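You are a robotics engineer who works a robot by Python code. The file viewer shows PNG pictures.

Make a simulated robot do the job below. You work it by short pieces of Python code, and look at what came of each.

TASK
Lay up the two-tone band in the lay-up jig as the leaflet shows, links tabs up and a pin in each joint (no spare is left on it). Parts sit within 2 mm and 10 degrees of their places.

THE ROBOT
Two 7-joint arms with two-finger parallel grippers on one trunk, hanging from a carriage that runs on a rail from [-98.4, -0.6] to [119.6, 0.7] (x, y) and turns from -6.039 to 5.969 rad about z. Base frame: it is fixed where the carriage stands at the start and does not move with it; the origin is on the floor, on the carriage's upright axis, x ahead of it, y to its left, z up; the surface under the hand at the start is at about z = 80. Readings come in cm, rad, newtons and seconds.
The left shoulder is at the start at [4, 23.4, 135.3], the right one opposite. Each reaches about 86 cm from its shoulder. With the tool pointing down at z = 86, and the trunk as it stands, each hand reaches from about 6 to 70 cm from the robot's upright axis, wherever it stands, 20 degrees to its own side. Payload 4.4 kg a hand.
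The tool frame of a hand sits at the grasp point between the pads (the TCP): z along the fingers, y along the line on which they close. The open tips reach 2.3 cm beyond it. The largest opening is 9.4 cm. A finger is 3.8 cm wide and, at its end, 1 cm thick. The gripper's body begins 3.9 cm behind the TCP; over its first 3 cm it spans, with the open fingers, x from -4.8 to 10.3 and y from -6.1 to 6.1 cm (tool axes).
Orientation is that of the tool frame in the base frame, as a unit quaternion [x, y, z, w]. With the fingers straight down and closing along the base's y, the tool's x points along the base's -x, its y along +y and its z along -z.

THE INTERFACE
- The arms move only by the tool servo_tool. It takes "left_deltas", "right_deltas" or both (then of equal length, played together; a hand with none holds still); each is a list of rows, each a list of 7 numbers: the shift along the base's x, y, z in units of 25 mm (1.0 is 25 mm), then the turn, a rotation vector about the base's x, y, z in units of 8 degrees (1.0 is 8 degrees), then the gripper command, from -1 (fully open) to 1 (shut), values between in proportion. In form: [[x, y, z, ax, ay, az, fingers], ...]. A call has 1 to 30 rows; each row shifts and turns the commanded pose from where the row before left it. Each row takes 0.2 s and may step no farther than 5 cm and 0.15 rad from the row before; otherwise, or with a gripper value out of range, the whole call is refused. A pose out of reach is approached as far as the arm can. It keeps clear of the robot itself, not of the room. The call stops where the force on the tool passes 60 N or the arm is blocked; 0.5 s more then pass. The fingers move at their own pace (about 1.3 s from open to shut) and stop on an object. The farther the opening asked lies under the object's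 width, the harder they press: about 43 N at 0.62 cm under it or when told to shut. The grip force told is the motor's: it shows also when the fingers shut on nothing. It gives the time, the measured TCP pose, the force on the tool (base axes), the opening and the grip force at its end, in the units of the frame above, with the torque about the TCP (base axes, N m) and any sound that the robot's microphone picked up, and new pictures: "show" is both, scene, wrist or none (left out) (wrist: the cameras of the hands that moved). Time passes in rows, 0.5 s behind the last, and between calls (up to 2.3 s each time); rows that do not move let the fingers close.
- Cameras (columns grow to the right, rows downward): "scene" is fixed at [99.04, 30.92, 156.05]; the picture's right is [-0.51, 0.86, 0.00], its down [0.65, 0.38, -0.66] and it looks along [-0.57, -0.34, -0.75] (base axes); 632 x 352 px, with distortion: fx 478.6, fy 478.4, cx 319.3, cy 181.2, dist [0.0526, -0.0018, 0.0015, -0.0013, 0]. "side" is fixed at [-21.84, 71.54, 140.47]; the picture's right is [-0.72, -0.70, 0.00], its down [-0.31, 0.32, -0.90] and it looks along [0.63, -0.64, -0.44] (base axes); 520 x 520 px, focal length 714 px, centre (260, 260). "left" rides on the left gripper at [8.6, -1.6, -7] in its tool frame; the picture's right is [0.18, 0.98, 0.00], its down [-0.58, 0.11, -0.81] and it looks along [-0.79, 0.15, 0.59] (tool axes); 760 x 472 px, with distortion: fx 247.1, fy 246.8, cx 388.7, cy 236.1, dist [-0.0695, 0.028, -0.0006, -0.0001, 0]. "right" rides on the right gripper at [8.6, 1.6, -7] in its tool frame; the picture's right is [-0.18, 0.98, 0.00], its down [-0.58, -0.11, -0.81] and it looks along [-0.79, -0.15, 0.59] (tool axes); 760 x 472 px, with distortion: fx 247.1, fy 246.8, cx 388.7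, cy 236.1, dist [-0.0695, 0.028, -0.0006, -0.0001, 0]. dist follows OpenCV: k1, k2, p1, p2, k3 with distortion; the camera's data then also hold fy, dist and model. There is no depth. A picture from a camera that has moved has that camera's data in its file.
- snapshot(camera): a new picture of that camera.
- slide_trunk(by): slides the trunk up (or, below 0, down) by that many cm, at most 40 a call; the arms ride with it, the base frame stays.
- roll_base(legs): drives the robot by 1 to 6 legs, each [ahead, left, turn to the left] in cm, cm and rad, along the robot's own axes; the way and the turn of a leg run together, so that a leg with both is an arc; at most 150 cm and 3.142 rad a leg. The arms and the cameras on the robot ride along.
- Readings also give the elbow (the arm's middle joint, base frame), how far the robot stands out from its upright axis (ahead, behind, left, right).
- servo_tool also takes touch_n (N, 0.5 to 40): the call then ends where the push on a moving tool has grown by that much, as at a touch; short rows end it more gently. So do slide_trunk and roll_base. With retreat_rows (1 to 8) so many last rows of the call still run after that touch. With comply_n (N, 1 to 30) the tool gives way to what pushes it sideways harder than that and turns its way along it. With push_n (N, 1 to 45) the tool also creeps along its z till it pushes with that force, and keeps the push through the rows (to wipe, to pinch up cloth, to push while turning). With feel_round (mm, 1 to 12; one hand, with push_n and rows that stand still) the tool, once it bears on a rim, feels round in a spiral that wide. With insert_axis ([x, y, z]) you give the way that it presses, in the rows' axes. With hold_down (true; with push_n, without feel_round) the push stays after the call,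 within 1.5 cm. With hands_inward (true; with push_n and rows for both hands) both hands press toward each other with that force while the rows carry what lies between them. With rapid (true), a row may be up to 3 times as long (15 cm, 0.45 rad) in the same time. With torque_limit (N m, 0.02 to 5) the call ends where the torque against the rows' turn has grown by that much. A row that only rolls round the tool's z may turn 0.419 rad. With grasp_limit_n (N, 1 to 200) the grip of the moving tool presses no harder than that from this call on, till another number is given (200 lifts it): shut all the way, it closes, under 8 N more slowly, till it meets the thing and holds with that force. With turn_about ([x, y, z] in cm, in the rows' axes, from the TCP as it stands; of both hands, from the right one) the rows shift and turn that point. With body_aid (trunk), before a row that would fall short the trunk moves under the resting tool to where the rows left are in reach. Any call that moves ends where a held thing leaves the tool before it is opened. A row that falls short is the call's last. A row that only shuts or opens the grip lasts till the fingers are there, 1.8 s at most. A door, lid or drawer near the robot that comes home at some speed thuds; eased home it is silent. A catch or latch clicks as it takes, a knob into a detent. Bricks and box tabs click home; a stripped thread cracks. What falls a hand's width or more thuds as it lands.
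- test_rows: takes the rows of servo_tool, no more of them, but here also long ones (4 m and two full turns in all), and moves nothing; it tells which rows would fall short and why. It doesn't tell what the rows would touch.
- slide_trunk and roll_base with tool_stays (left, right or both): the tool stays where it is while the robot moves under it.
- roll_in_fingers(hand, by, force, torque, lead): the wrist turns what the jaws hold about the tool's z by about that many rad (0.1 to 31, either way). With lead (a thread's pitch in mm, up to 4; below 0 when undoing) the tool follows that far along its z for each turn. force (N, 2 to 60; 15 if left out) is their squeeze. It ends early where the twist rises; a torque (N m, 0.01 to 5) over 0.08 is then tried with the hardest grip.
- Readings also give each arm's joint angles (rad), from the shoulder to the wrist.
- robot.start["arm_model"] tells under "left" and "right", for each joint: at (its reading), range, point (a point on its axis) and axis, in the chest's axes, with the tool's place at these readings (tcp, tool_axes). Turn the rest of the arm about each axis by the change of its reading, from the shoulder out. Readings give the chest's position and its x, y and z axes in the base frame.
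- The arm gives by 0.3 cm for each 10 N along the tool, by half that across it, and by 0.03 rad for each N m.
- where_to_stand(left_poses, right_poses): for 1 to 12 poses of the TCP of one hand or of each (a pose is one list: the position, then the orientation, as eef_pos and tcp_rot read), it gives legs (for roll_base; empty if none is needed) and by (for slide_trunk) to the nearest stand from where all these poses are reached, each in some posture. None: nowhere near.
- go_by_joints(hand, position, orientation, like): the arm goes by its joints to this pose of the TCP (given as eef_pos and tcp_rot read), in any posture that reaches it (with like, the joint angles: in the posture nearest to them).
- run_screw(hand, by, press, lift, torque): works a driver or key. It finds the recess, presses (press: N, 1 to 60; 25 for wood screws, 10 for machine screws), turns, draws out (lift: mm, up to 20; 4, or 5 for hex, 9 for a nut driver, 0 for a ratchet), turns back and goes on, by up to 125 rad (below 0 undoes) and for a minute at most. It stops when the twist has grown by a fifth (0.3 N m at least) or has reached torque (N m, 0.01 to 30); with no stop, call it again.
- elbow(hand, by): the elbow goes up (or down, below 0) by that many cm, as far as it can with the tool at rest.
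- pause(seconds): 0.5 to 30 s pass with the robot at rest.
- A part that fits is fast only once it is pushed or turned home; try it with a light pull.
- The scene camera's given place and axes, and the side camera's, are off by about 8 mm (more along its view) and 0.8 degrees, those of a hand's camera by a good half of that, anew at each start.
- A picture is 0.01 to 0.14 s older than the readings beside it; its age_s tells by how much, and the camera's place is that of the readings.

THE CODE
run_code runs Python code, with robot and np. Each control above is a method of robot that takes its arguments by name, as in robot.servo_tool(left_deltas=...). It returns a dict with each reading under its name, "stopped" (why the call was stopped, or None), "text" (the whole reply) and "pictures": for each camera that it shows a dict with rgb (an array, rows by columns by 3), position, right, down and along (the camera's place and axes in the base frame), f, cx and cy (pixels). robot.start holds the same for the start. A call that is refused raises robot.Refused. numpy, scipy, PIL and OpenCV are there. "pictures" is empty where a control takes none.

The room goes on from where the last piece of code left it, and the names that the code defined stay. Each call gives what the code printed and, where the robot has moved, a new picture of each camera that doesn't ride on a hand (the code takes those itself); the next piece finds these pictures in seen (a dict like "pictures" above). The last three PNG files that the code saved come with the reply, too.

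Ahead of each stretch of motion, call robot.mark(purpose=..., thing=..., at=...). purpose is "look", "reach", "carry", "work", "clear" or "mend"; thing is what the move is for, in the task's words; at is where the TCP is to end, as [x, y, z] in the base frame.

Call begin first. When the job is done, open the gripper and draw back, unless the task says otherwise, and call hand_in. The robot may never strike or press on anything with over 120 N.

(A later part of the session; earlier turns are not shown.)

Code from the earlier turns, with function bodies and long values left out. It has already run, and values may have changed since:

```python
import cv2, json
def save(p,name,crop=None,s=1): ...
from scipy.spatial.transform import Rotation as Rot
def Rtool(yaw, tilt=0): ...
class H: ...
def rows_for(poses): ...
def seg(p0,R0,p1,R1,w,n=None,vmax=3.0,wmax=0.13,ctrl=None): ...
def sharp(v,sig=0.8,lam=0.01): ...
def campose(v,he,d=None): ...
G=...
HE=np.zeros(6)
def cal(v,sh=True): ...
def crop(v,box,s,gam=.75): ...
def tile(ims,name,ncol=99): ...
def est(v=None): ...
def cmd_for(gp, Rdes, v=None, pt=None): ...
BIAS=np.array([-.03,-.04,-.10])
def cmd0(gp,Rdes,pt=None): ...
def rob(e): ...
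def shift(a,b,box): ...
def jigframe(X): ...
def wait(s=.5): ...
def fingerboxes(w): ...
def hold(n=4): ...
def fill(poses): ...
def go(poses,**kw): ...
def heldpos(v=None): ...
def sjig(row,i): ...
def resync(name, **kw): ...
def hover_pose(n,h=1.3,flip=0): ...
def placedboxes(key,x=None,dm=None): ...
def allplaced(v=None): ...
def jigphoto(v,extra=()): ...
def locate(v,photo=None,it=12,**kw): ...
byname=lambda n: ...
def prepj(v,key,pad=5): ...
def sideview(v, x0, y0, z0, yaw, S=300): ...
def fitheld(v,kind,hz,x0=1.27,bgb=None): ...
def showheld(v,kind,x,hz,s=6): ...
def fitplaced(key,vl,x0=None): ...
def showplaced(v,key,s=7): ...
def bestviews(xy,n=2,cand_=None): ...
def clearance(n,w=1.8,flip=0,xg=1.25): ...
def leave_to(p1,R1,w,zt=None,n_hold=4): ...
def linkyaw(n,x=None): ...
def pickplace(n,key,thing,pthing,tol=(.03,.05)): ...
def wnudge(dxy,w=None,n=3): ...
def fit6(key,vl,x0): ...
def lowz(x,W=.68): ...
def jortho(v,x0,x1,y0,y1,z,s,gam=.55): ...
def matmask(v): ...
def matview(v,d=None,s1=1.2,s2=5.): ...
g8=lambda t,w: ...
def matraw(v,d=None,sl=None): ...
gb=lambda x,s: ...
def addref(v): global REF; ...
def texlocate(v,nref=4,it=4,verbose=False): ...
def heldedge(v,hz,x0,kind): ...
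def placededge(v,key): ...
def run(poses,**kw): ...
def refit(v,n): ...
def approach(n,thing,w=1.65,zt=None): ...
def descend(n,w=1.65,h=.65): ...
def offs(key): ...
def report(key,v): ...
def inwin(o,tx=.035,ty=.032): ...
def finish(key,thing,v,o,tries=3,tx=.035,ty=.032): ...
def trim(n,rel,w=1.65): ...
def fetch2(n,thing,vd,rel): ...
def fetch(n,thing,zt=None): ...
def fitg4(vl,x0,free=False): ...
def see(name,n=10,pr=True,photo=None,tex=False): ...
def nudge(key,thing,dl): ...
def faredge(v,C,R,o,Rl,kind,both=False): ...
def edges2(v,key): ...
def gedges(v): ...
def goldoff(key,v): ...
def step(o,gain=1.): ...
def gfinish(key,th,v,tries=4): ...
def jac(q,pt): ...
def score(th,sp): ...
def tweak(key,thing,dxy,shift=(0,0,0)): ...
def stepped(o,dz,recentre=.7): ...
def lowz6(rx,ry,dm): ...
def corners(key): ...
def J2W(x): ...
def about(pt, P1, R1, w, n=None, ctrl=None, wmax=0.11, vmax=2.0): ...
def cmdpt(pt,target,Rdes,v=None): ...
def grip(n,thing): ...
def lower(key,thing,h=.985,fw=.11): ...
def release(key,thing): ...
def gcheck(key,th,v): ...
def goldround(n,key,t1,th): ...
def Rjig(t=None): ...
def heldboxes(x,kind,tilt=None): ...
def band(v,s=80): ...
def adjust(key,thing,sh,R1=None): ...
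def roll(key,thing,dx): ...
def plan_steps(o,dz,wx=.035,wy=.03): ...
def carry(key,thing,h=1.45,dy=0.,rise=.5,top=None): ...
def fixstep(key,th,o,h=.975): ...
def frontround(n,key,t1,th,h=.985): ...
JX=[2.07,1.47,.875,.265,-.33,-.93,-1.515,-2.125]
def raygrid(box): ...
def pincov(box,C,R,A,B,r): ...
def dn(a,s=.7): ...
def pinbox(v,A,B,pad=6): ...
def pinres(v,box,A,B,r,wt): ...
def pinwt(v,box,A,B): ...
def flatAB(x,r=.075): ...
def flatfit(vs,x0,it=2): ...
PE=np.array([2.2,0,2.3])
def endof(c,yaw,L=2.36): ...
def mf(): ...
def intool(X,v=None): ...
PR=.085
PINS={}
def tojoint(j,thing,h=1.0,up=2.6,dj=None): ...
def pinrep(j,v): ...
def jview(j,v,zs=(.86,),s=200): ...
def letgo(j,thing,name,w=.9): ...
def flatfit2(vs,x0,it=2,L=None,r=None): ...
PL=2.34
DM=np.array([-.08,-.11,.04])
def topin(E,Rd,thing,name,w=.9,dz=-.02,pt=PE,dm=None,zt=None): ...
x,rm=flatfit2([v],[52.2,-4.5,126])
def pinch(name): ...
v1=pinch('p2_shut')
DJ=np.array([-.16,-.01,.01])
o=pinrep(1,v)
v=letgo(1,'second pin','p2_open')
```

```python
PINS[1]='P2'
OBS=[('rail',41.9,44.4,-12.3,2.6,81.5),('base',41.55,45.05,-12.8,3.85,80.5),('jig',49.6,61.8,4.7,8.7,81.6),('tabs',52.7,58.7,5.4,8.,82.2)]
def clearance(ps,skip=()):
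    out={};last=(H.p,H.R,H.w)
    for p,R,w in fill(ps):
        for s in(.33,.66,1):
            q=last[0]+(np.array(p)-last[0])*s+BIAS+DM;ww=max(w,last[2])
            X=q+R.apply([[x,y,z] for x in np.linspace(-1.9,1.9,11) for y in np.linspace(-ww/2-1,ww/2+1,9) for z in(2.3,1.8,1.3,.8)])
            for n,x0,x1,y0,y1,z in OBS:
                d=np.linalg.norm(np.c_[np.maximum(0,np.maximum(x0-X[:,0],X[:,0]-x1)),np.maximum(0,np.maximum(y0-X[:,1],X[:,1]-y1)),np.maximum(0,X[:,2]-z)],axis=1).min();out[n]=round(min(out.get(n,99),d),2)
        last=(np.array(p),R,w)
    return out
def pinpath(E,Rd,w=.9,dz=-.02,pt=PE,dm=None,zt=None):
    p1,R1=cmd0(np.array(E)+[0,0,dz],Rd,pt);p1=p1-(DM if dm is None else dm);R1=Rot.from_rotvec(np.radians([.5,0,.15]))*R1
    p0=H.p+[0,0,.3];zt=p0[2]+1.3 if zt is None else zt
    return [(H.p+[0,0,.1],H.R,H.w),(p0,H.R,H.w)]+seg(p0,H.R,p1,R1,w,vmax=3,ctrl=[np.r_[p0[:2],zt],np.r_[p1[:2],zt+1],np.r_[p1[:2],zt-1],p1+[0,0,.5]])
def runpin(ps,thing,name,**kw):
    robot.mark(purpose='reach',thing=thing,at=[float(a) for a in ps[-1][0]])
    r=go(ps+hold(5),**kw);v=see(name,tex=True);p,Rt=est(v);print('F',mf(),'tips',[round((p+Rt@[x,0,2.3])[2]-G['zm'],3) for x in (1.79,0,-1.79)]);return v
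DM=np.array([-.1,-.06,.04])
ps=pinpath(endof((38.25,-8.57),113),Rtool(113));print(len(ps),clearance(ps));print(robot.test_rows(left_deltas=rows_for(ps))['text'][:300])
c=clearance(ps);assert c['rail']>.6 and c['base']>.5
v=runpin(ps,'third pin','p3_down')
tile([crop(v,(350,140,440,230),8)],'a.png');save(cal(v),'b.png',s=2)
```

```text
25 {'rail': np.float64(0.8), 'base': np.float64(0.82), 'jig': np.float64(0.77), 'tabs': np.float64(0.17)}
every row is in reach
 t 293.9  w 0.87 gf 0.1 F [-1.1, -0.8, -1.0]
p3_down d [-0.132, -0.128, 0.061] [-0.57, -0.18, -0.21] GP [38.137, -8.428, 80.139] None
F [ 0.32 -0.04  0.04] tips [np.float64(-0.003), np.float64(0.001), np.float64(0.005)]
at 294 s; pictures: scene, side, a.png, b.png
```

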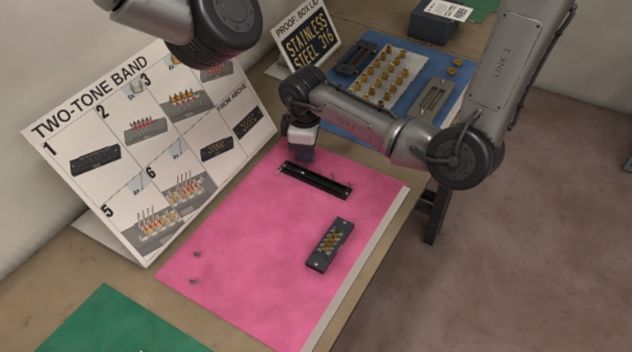

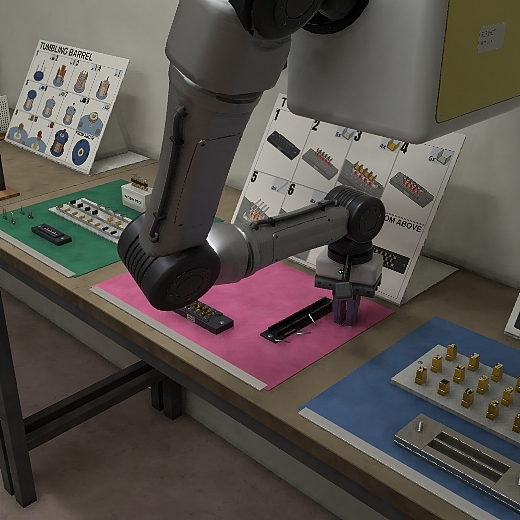

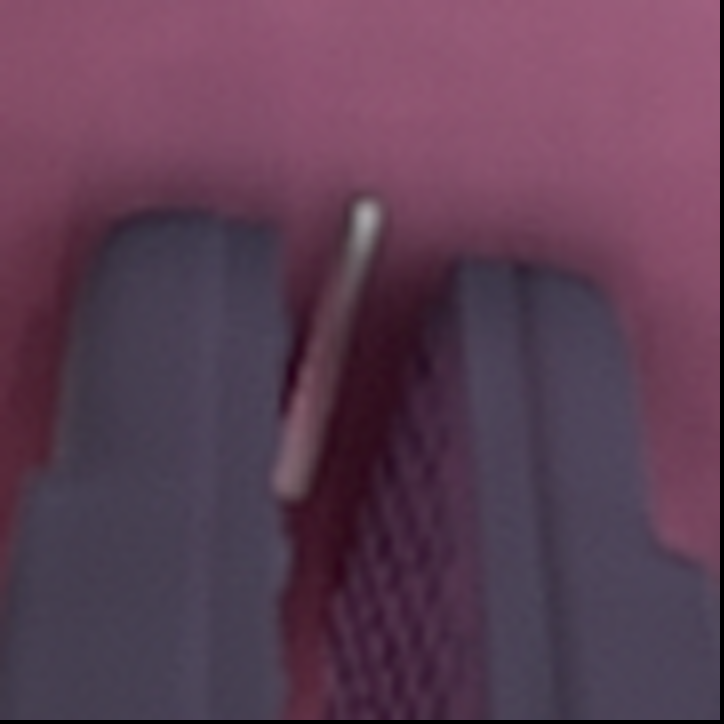

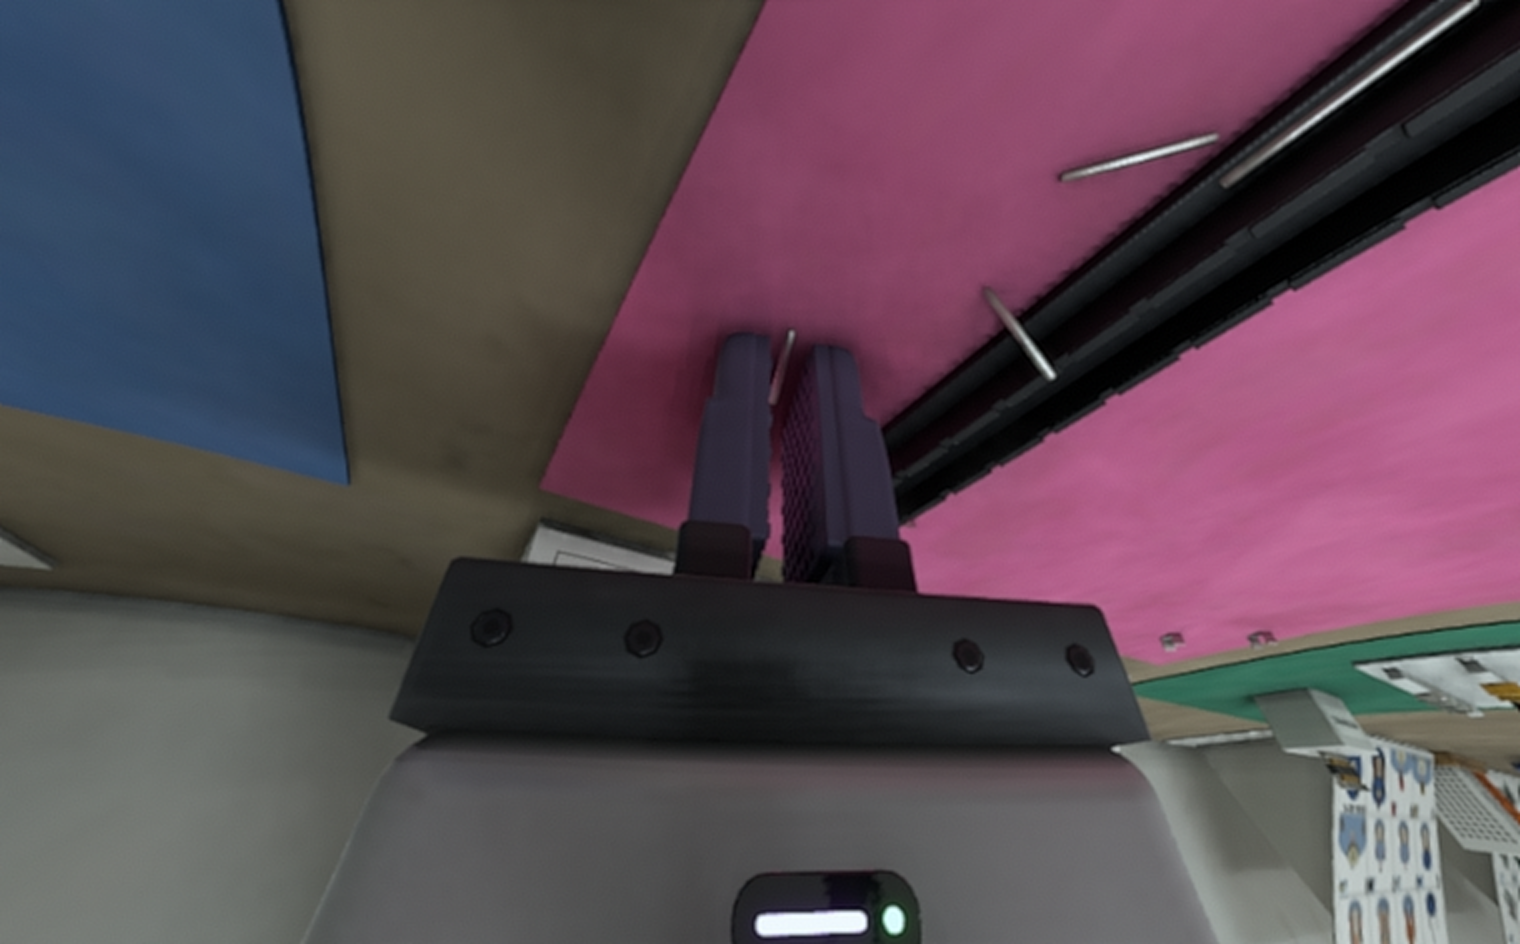

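```python
go([(H.p-[0,0,.09],None,None)]+hold(2)+[(None,None,.02)]+hold(3));print(mf())
v1=see('p3_shut',tex=True);print(mf())
tile([crop(byname('p1_shut'),(365,145,425,205),7),crop(v1,(365,145,425,205),7)],'a.png')
H.pin=np.array([1.06,0,2.22])
def jointpath(j,h=1.0,up=2.8,dj=None,lift=None):
    pt=np.array([H.pin[0],H.pin[1],2.3]);p1,R1=cmd0(J2W([JX[j]+.02,.02,h]),Rjig(0),pt);p1=p1-(DJ if dj is None else dj)
    p0=H.p+[0,0,.35];zt=max(p1[2]+1.3,H.p[2]+up)
    return [(H.p+[0,0,.1],H.R,H.w),(p0,H.R,H.w)]+seg(p0,H.R,p1,R1,H.w,vmax=2.8,ctrl=[np.r_[p0[:2],zt],np.r_[p0[:2],zt+.3],np.r_[p1[:2],zt+.6],p1+[0,0,.7]])
DJ=np.array([-.17,-.03,.02])
ps=jointpath(2);print(len(ps),clearance(ps[:-4]))
```

```text
t 295.9  w 0.03 gf 43.2 F [-0.6, 0.6, 3.1]
[0.09 0.28 2.87]
p3_shut d [-0.122, -0.102, 0.153] [-0.63, -0.09, 0.15] GP [38.136, -8.409, 80.141] None
[0.09 0.28 2.87]
26 {'rail': np.float64(1.31), 'base': np.float64(1.23), 'jig': np.float64(1.0), 'tabs': np.float64(0.4)}
at 296 s; pictures: scene, side, a.png
```

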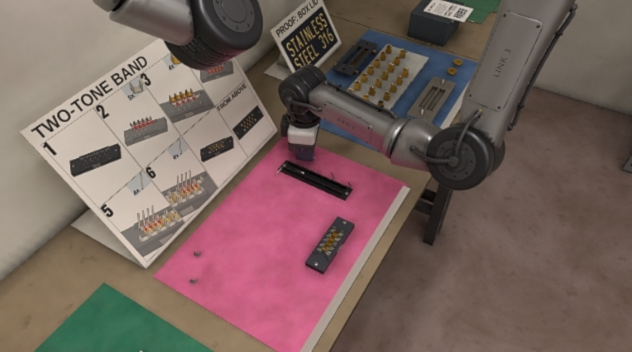

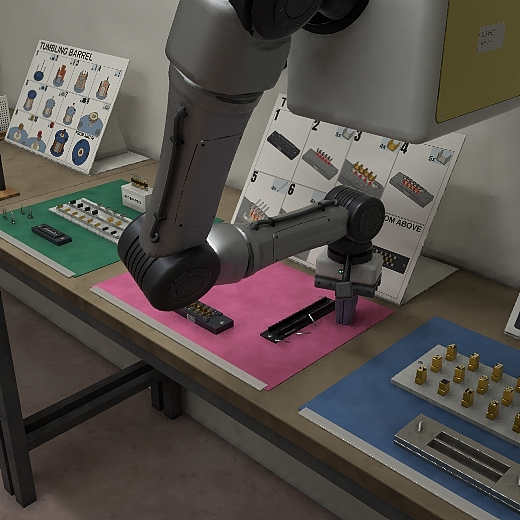

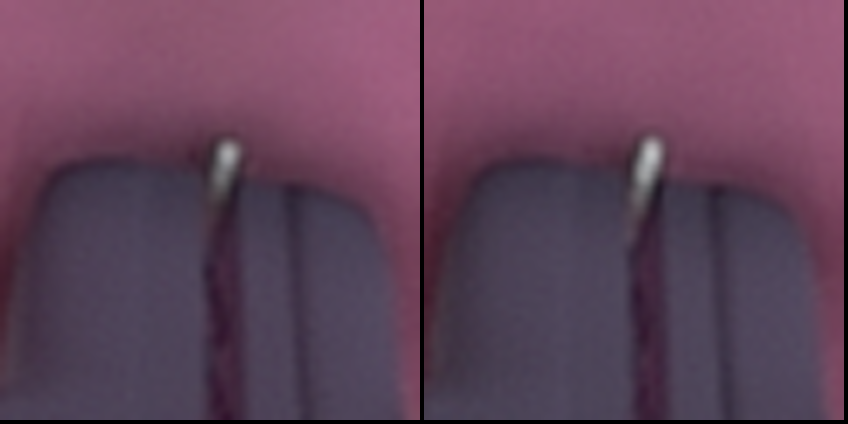

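```python
H.pin=np.array([1.08,0,2.22])
def jointpath(j,h=1.0,up=2.8,dj=None):
    pt=np.array([H.pin[0],H.pin[1],2.3]);p1,R1=cmd0(J2W([JX[j]+.02,.02,h]),Rjig(0),pt);p1=p1-(DJ if dj is None else dj)
    p0=H.p+[0,0,.35];zt=max(p1[2]+1.3,H.p[2]+up)
    return [(H.p+[0,0,.1],H.R,H.w),(p0,H.R,H.w)]+seg(p0,H.R,p1,R1,H.w,vmax=3.3,ctrl=[np.r_[p0[:2],zt],np.r_[p0[:2],zt+.3],np.r_[p1[:2],zt+.9],p1+[0,0,.8]])
def runjoint(ps,j,thing,name,v1=None):
    robot.mark(purpose='carry',thing=thing,at=[float(a) for a in ps[-1][0]]);go(ps+hold(min(5,30-len(ps))));print(mf())
    v=see(name,pr=False);o=pinrep(j,v)
    tile(jview(j,v,(.86,o[2]+.09))+[crop(q,(365,145,425,205),7) for q in([v1] if v1 else [])+[v]],'a.png',2);return v,o
ps=jointpath(2);print(len(ps),clearance(ps[:-4]))
v,o=runjoint(ps,2,'third pin','p3_low',v1)
```

```text
22 {'rail': np.float64(1.31), 'base': np.float64(1.23), 'jig': np.float64(1.18), 'tabs': np.float64(0.58)}
 t 301.4  w 0.03 gf 43.1 F [-0.2, 0.3, 0.3]
[-0.05  0.25  0.14]
p3_low pin-joint dx -0.009 dy 0.017 tips 1.006 yaw 0.16 pitch -0.60 d [-0.19  0.01  0.04] (1.21, 2)
at 301 s; pictures: scene, side, a.png
```

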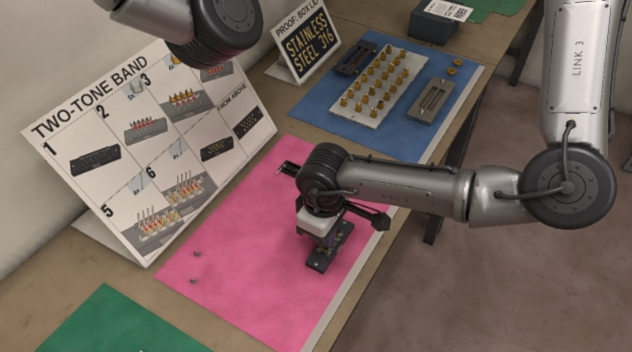

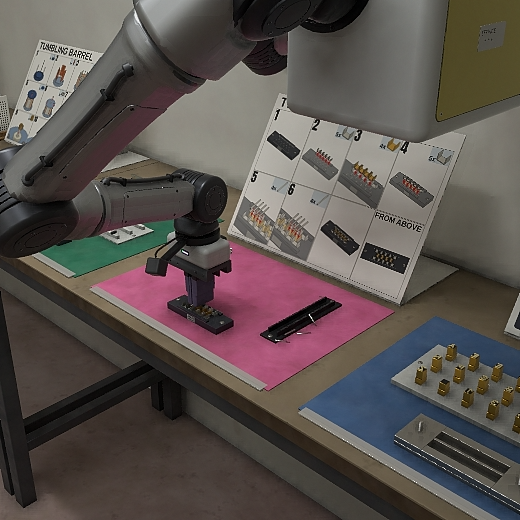

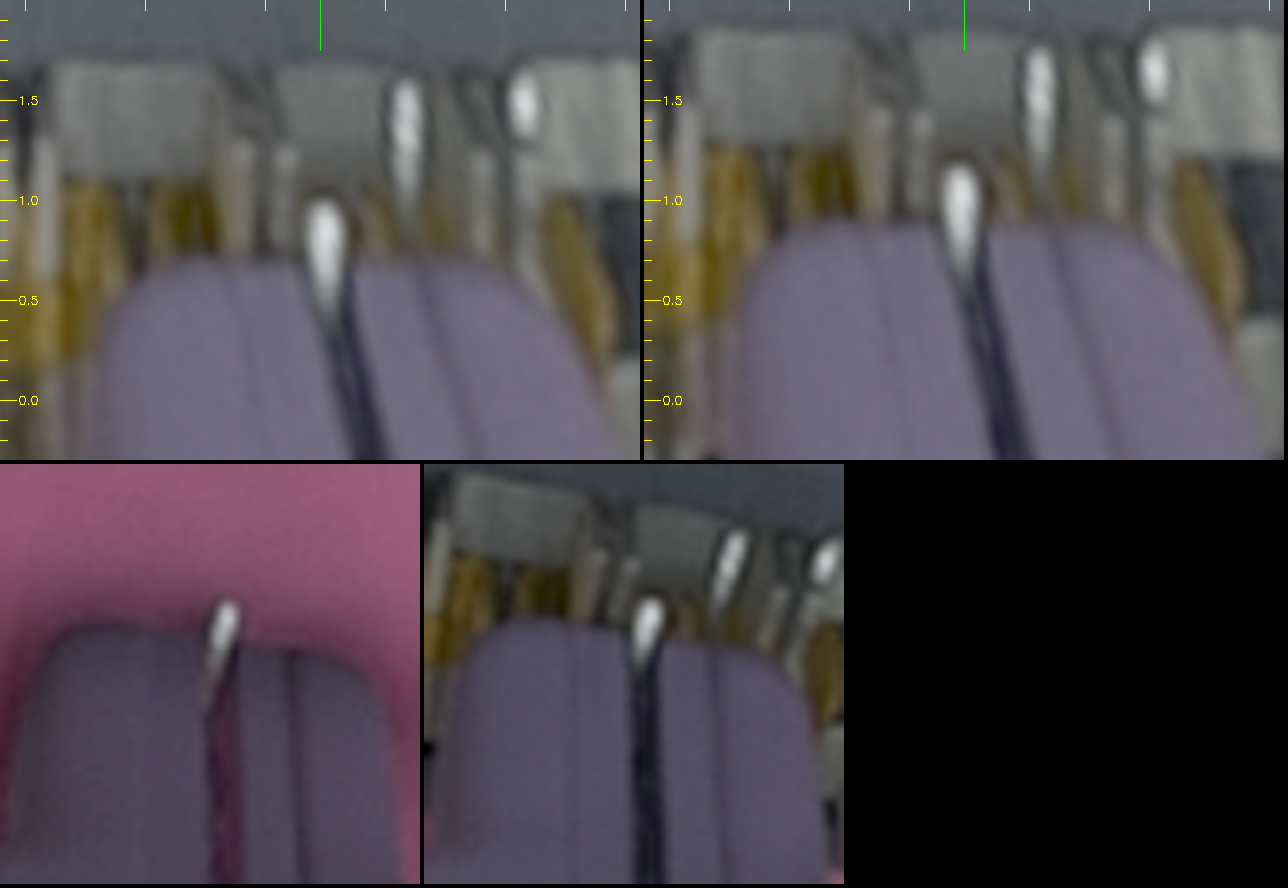

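```python
v=letgo(2,'third pin','p3_open')
tile([jortho(v,-.7,2.5,-1.6,1.6,.24,200),crop(v,(360,135,440,215),8,.6)],'a.png')
def gcrop(v,box,s,gam=.6):
    im=crop(v,box,s,gam).copy()
    for u in range((box[0]//10+1)*10,box[2],10): c=int((u-box[0]+.5)*s);cv2.line(im,(c,0),(c,8),(255,255,0),1);cv2.putText(im,str(u),(c-12,20),0,.38,(255,255,0),1)
    for u in range((box[1]//10+1)*10,box[3],10): c=int((u-box[1]+.5)*s);cv2.line(im,(0,c),(8,c),(255,255,0),1);cv2.putText(im,str(u),(10,c+4),0,.38,(255,255,0),1)
    return im
tile([gcrop(byname('p3_down'),(480,0,760,210),6)],'b.png')
tile([gcrop(byname('p1_down'),(110,0,330,280),5)],'c.png')
```

```text
t 302.8  w 0.87 gf 0.1 F [-1.0, -0.7, -0.2]
p3_open d [-0.19, 0.009, 0.037] [-0.56, 0.15, -0.34] GP [56.542, 6.889, 82.314] (1.2, 3)
at 303 s; pictures: scene, side, a.png, b.png, c.png
```

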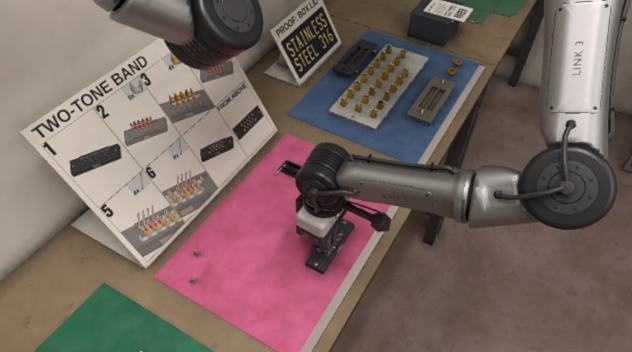

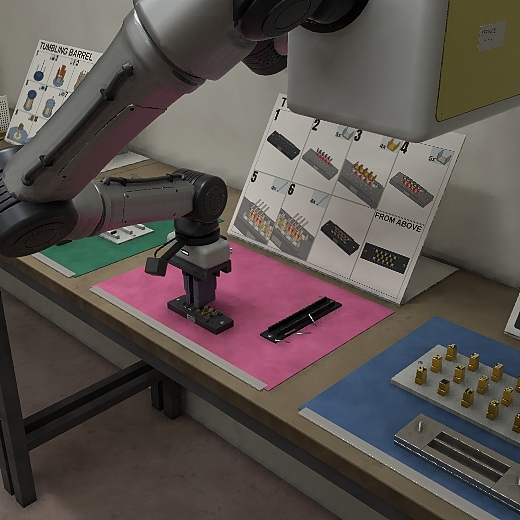

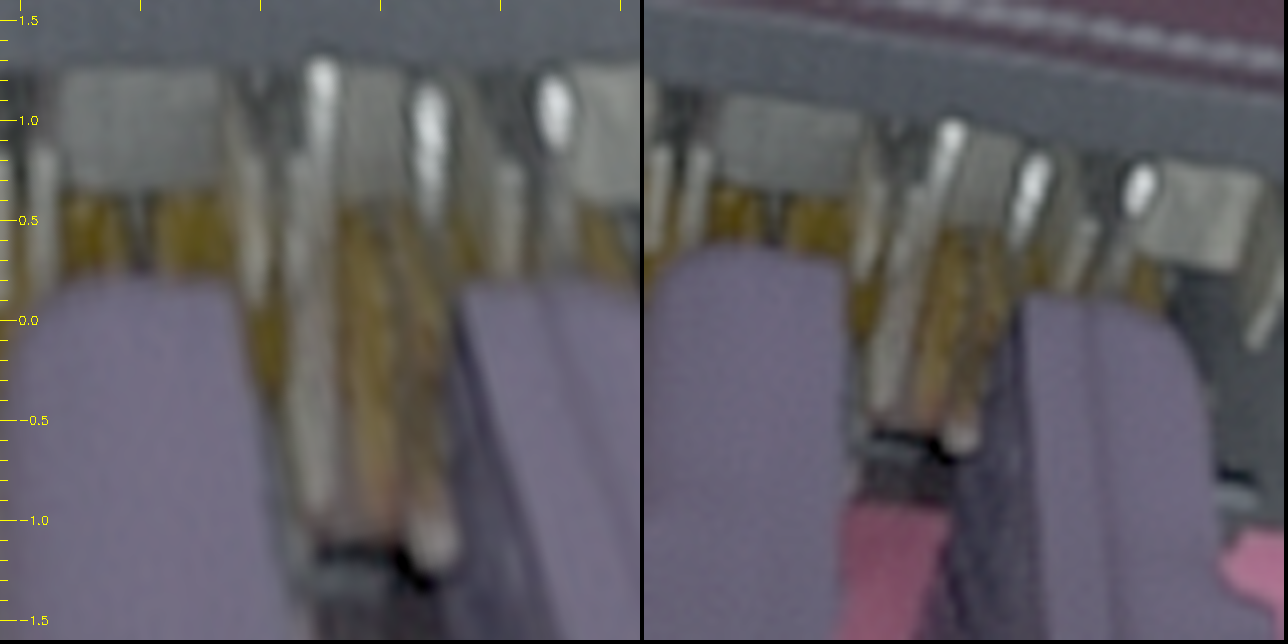

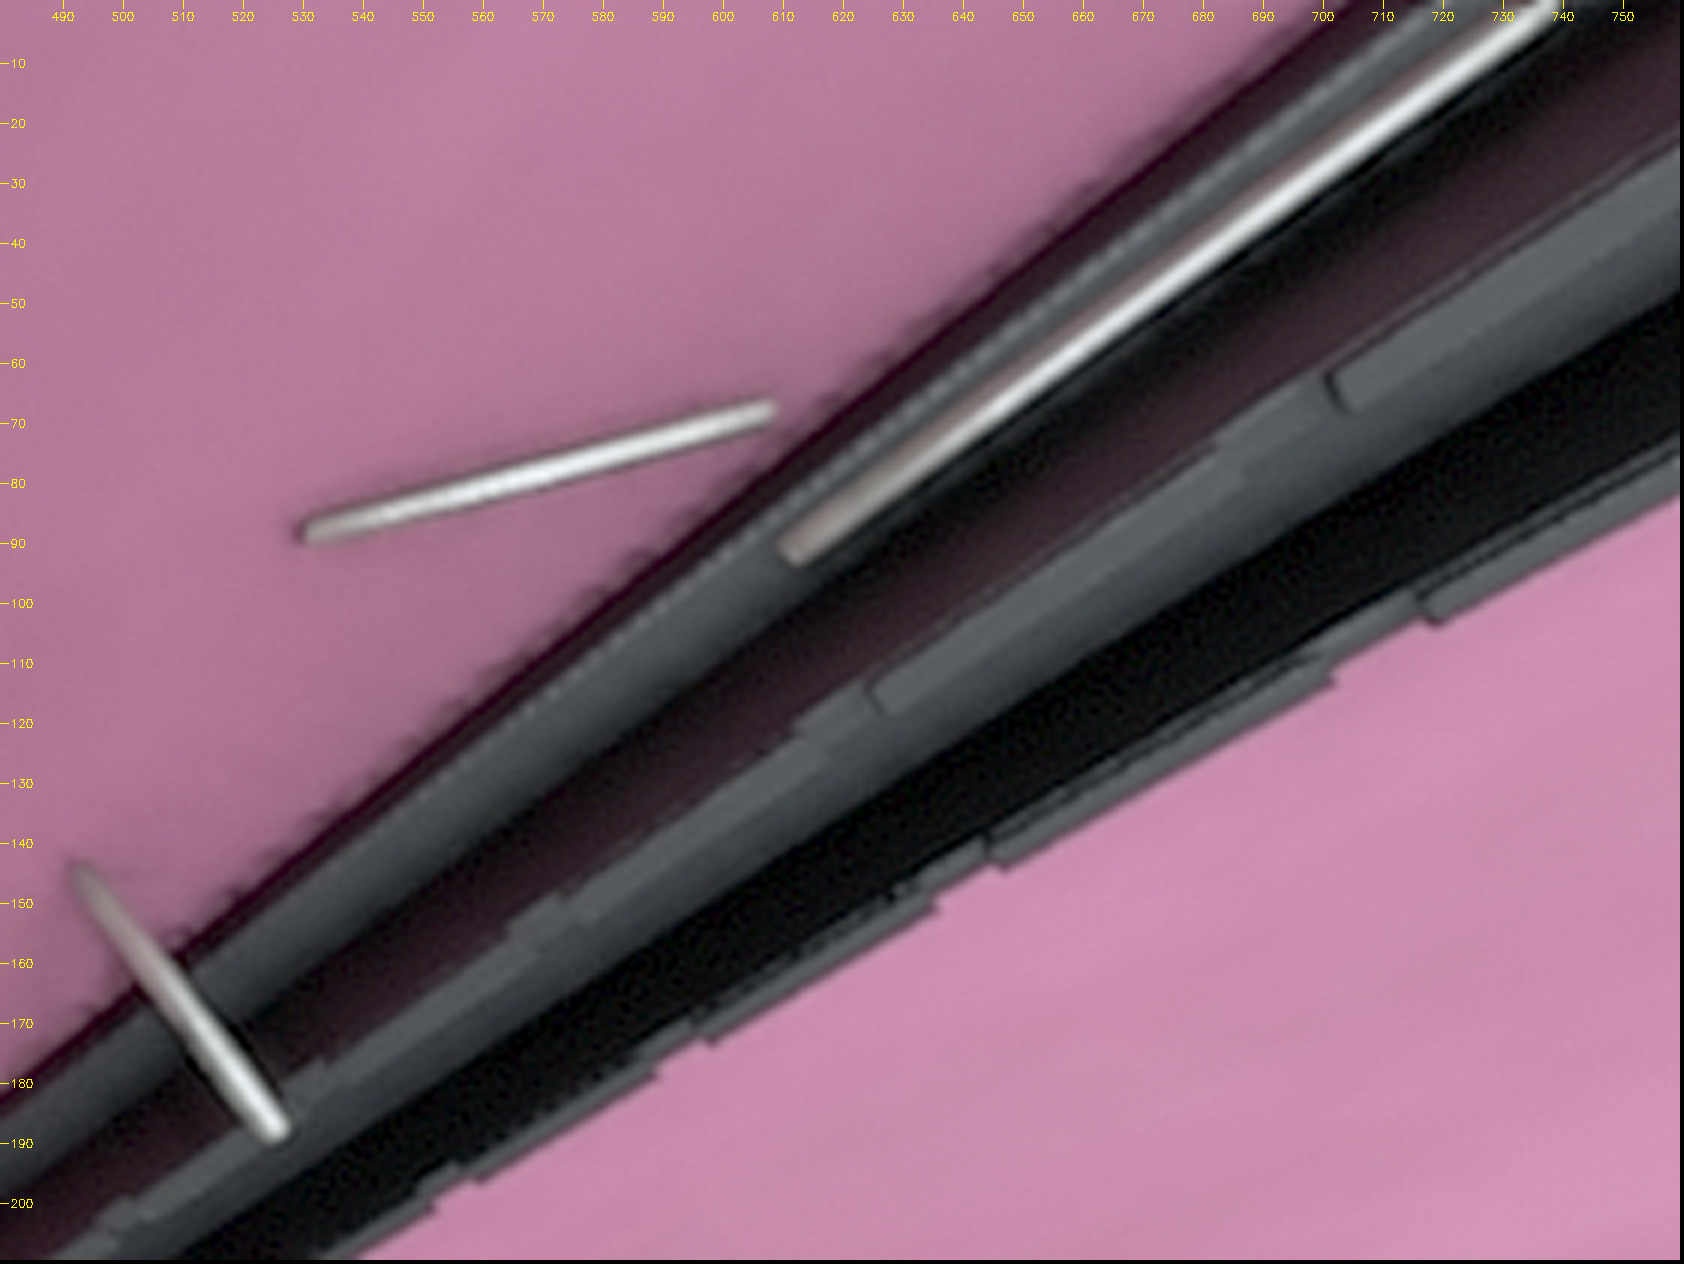

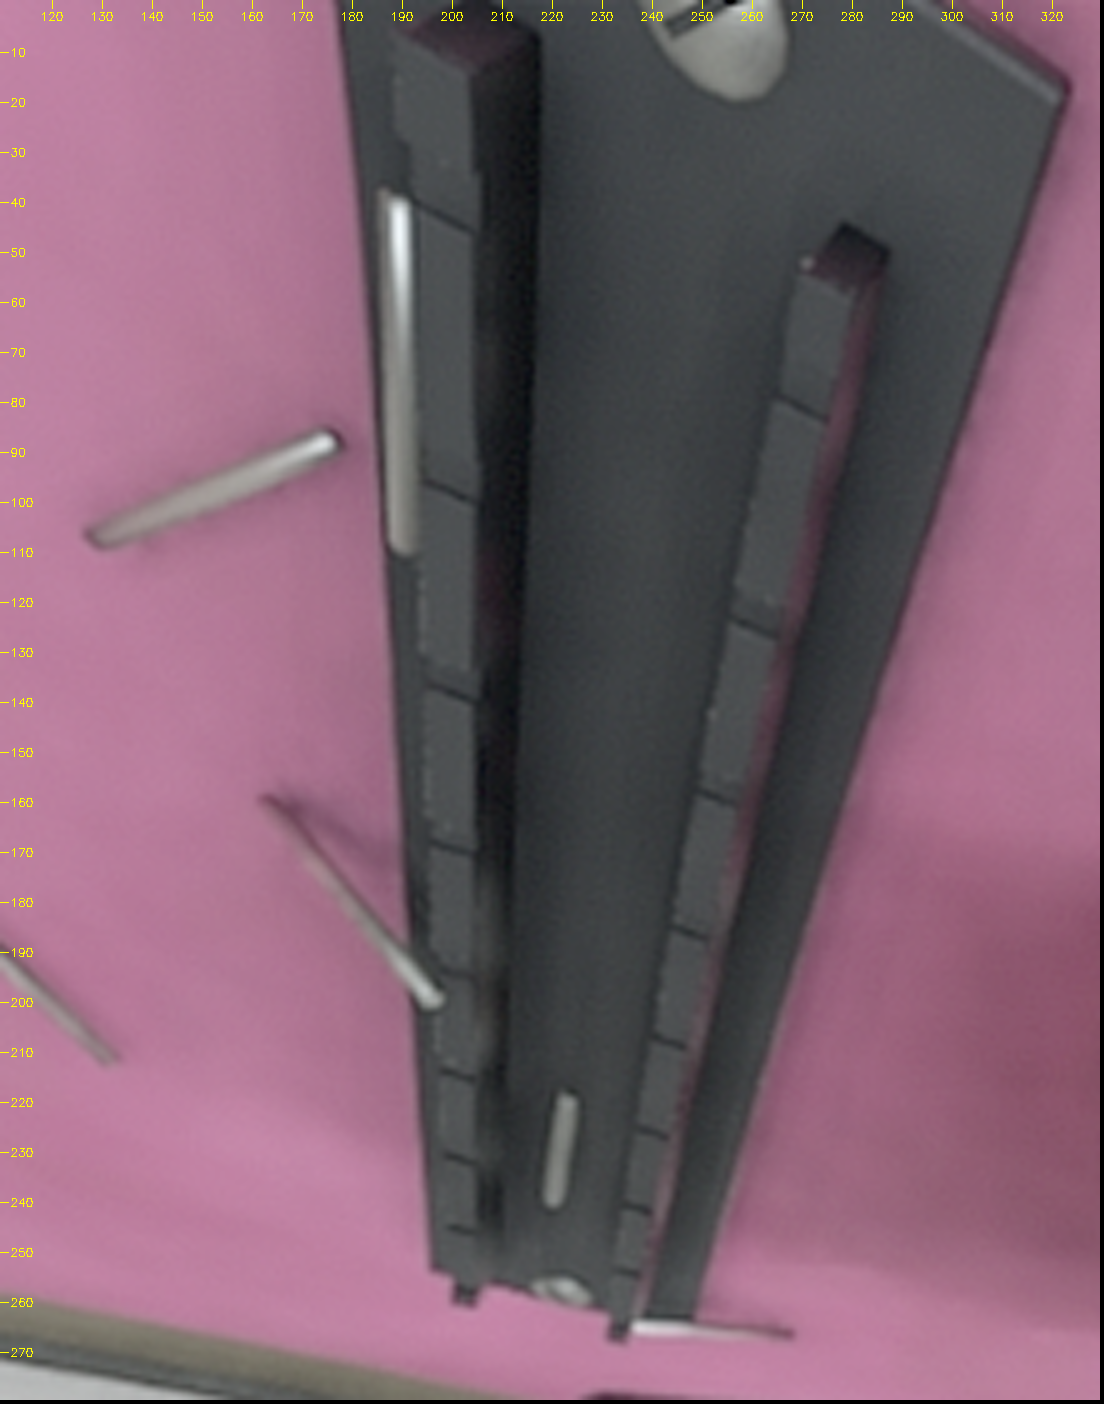

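```python
v2=see('p3_open2',n=40)
def jo(v,x0,x1,y0,y1,z,s,gam=.55,lam=.004):
    v['sh']=sharp(v,.8,lam)['rgb'];return jortho(v,x0,x1,y0,y1,z,s,gam)
tile([jo(v2,.2,2.5,-1.6,1.6,.24,280),jo(byname('p2_open'),.2,2.5,-1.6,1.6,.24,280),jo(byname('p1_open'),.5,2.8,-1.6,1.6,.24,280)],'a.png')
tile([gcrop(v2,(370,140,425,200),16,.5)],'b.png')
print(jigframe(campose(v2,HE,v2['d'])[0]))
```

```text
p3_open2 d [-0.189, 0.009, 0.035] [-0.57, 0.15, -0.34] GP [56.543, 6.888, 82.312] (1.18, 2)
[-0.7155147   7.8851724   9.93569618]
at 303 s; pictures: a.png, b.png
```

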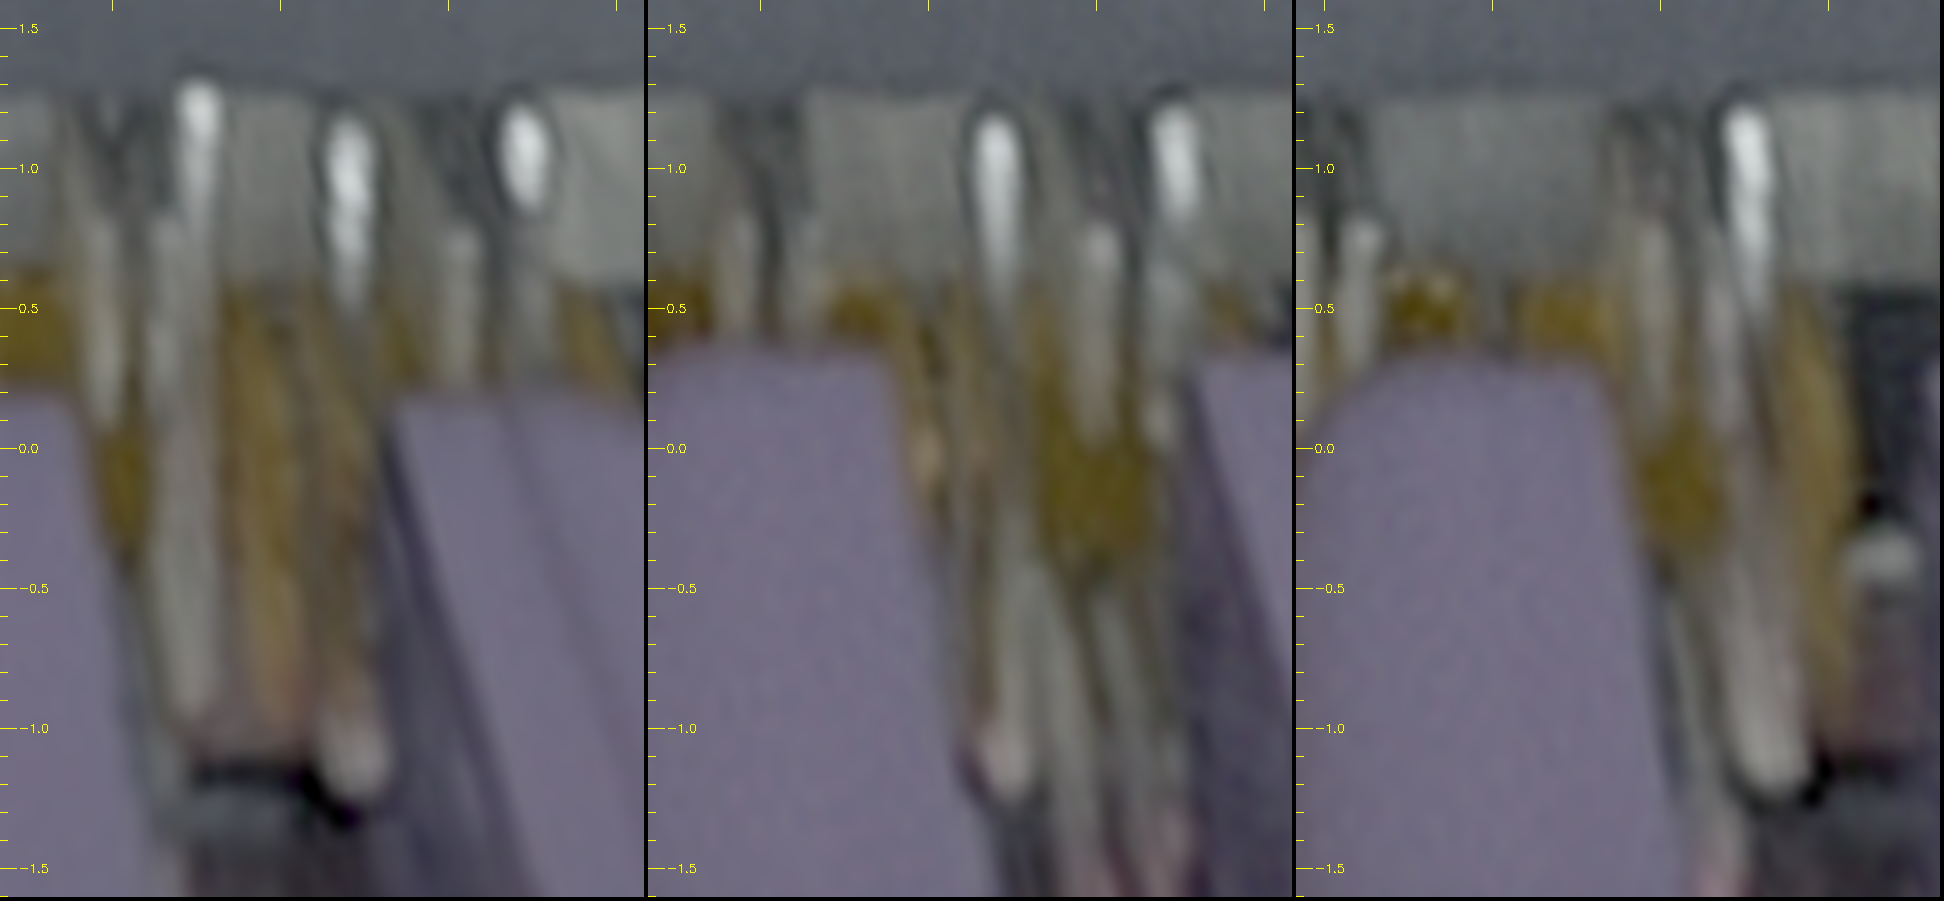

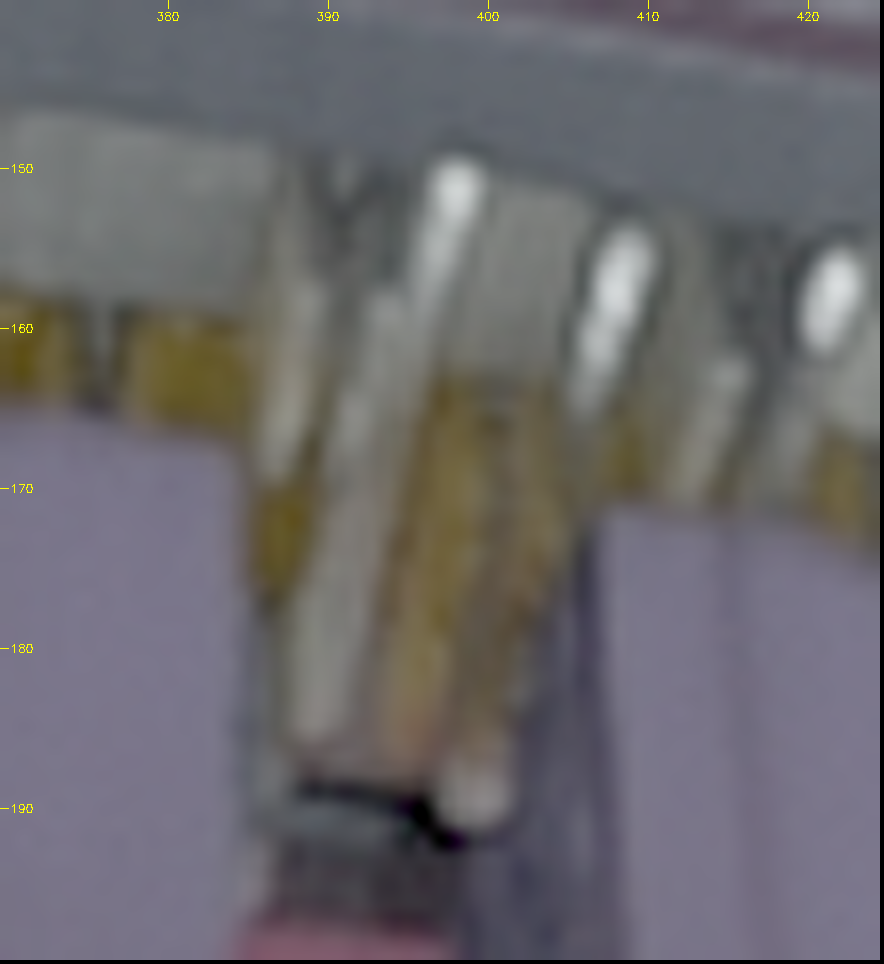

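```python
FE=np.array([-1.85,.44+.2,2.3])
p1,R1=cmd_for(J2W([.89,1.68,.36]),Rjig(0),pt=FE);R1=Rot.from_rotvec(np.radians([0,0,0]))*R1
ps=seg(H.p,H.R,p1,R1,.9,n=11,ctrl=[H.p+[0,0,.7],np.r_[p1[:2],H.p[2]+.9]+[0,.5,0],np.r_[p1[:2],H.p[2]+.3]+[0,.3,0],p1+[0,0,.25]])
for p,R,w in ps: print(np.round(jigframe(p+BIAS+H.v['d'][:3]+R.apply(FE)),2),end=' ')
robot.mark(purpose='mend',thing='third pin',at=[float(a) for a in p1])
go(ps+hold(5));print(mf())
v=see('p3_behind');p,Rt=est(v);print('edge',np.round(jigframe(p+Rt@FE),3))
tile([jo(v,-.2,2.5,-1.6,2.2,.24,220),gcrop(v,(360,160,430,260),8,.5)],'a.png');save(cal(v),'b.png',s=2)
```

```text
[ 1.51 -2.85  1.1 ] [ 1.47 -2.56  1.29] [ 1.37 -1.74  1.48] [ 1.22 -0.53  1.57] [1.07 0.64 1.51] [0.97 1.4  1.29] [0.92 1.71 0.99] [0.9  1.75 0.7 ] [0.9  1.71 0.49] [0.9  1.7  0.38] [0.9  1.7  0.35]  t 306.1  w 0.87 gf 0.2 F [-0.4, -0.3, -0.2]
[ 0.14 -0.03  0.15]
FITS DIFFER [-0.213 -0.004  0.082 -0.011  0.002 -0.004] [-0.259  0.024  0.117 -0.009  0.002 -0.003]
p3_behind d [-0.259, 0.024, 0.117] [-0.51, 0.11, -0.16] GP [55.82, 11.477, 81.753] (0.98, 4)
edge [0.827 1.701 0.44 ]
at 306 s; pictures: scene, side, a.png, b.png
```

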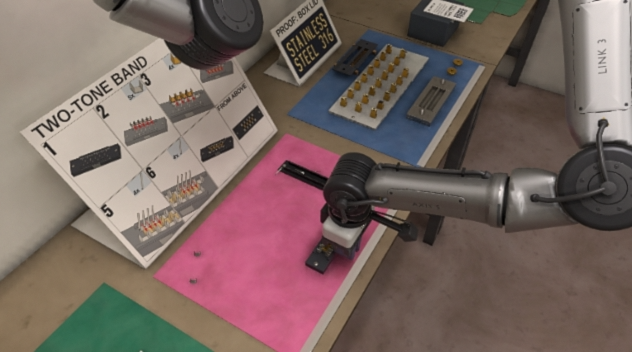

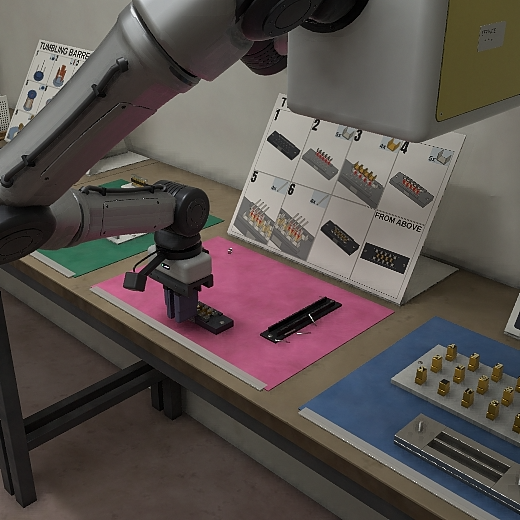

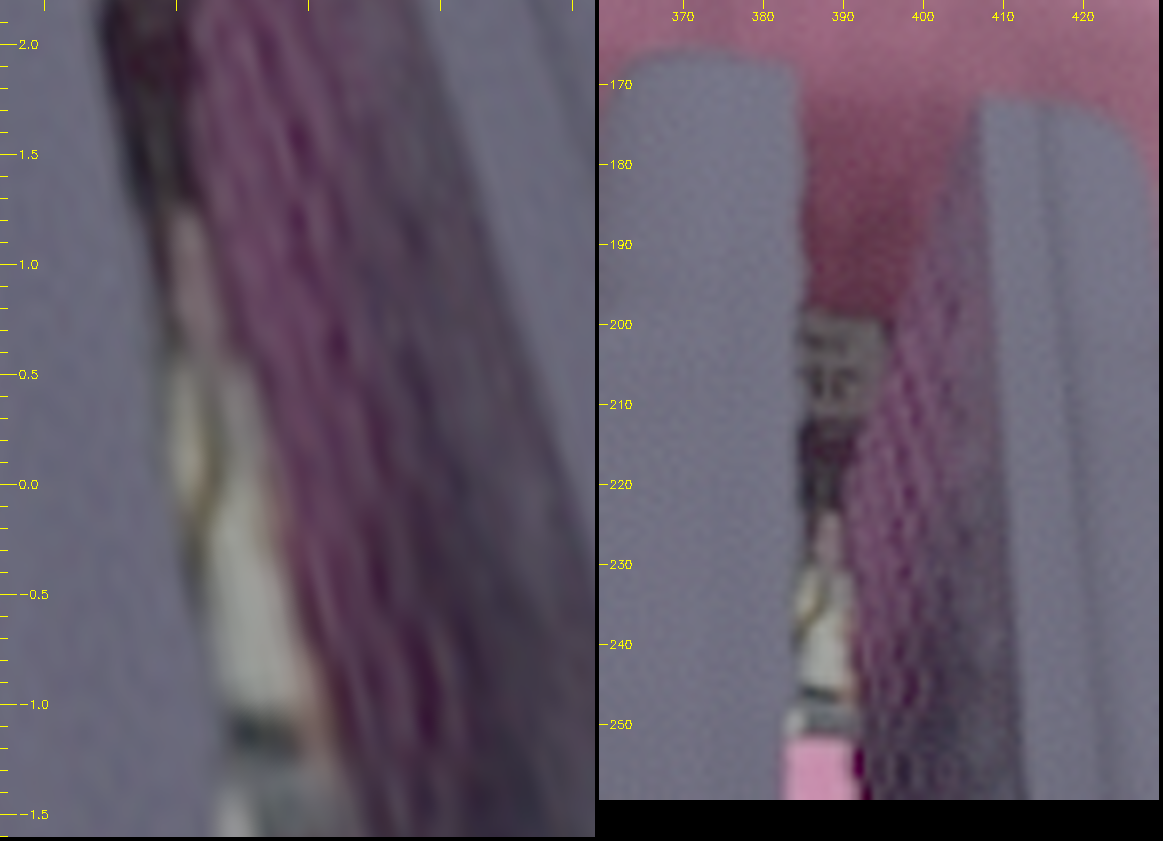

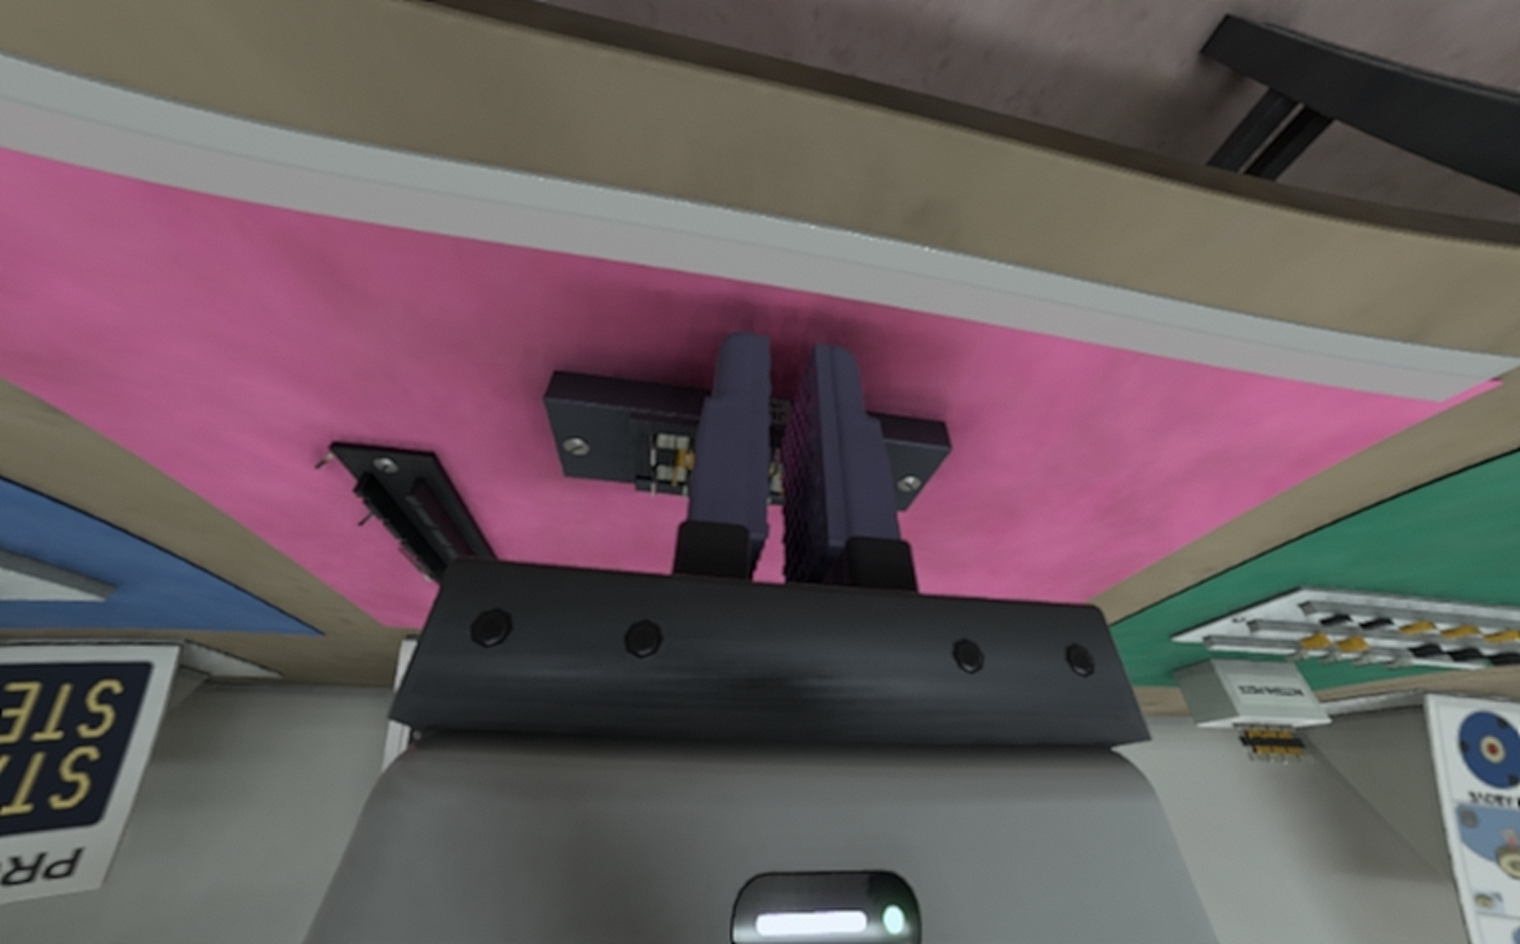

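```python
p0=H.p.copy();robot.mark(purpose='mend',thing='third pin',at=[float(a) for a in p0+[0,-.42,-.11]])
go([(p0+[0,-.04,-.07],None,None),(p0+[0,-.1,-.11],None,None)]+hold(4));print(mf())
v=see('p3_behind2');p,Rt=est(v);print('edge',np.round(jigframe(p+Rt@FE),3))
tile([gcrop(byname('p3_behind'),(360,190,430,260),10,.5),gcrop(v,(360,190,430,260),10,.5)],'a.png')
```

```text
t 307.4  w 0.86 gf 0.1 F [-1.1, 1.8, 4.1]
[-1.08  1.98  3.06]
FITS DIFFER [-0.156  0.06   0.062 -0.01   0.    -0.003] [-0.229  0.138  0.157 -0.009  0.002 -0.003]
p3_behind2 d [-0.229, 0.138, 0.157] [-0.53, 0.14, -0.15] GP [55.849, 11.489, 81.682] (0.95, 5)
edge [0.857 1.713 0.37 ]
at 307 s; pictures: scene, side, a.png
```

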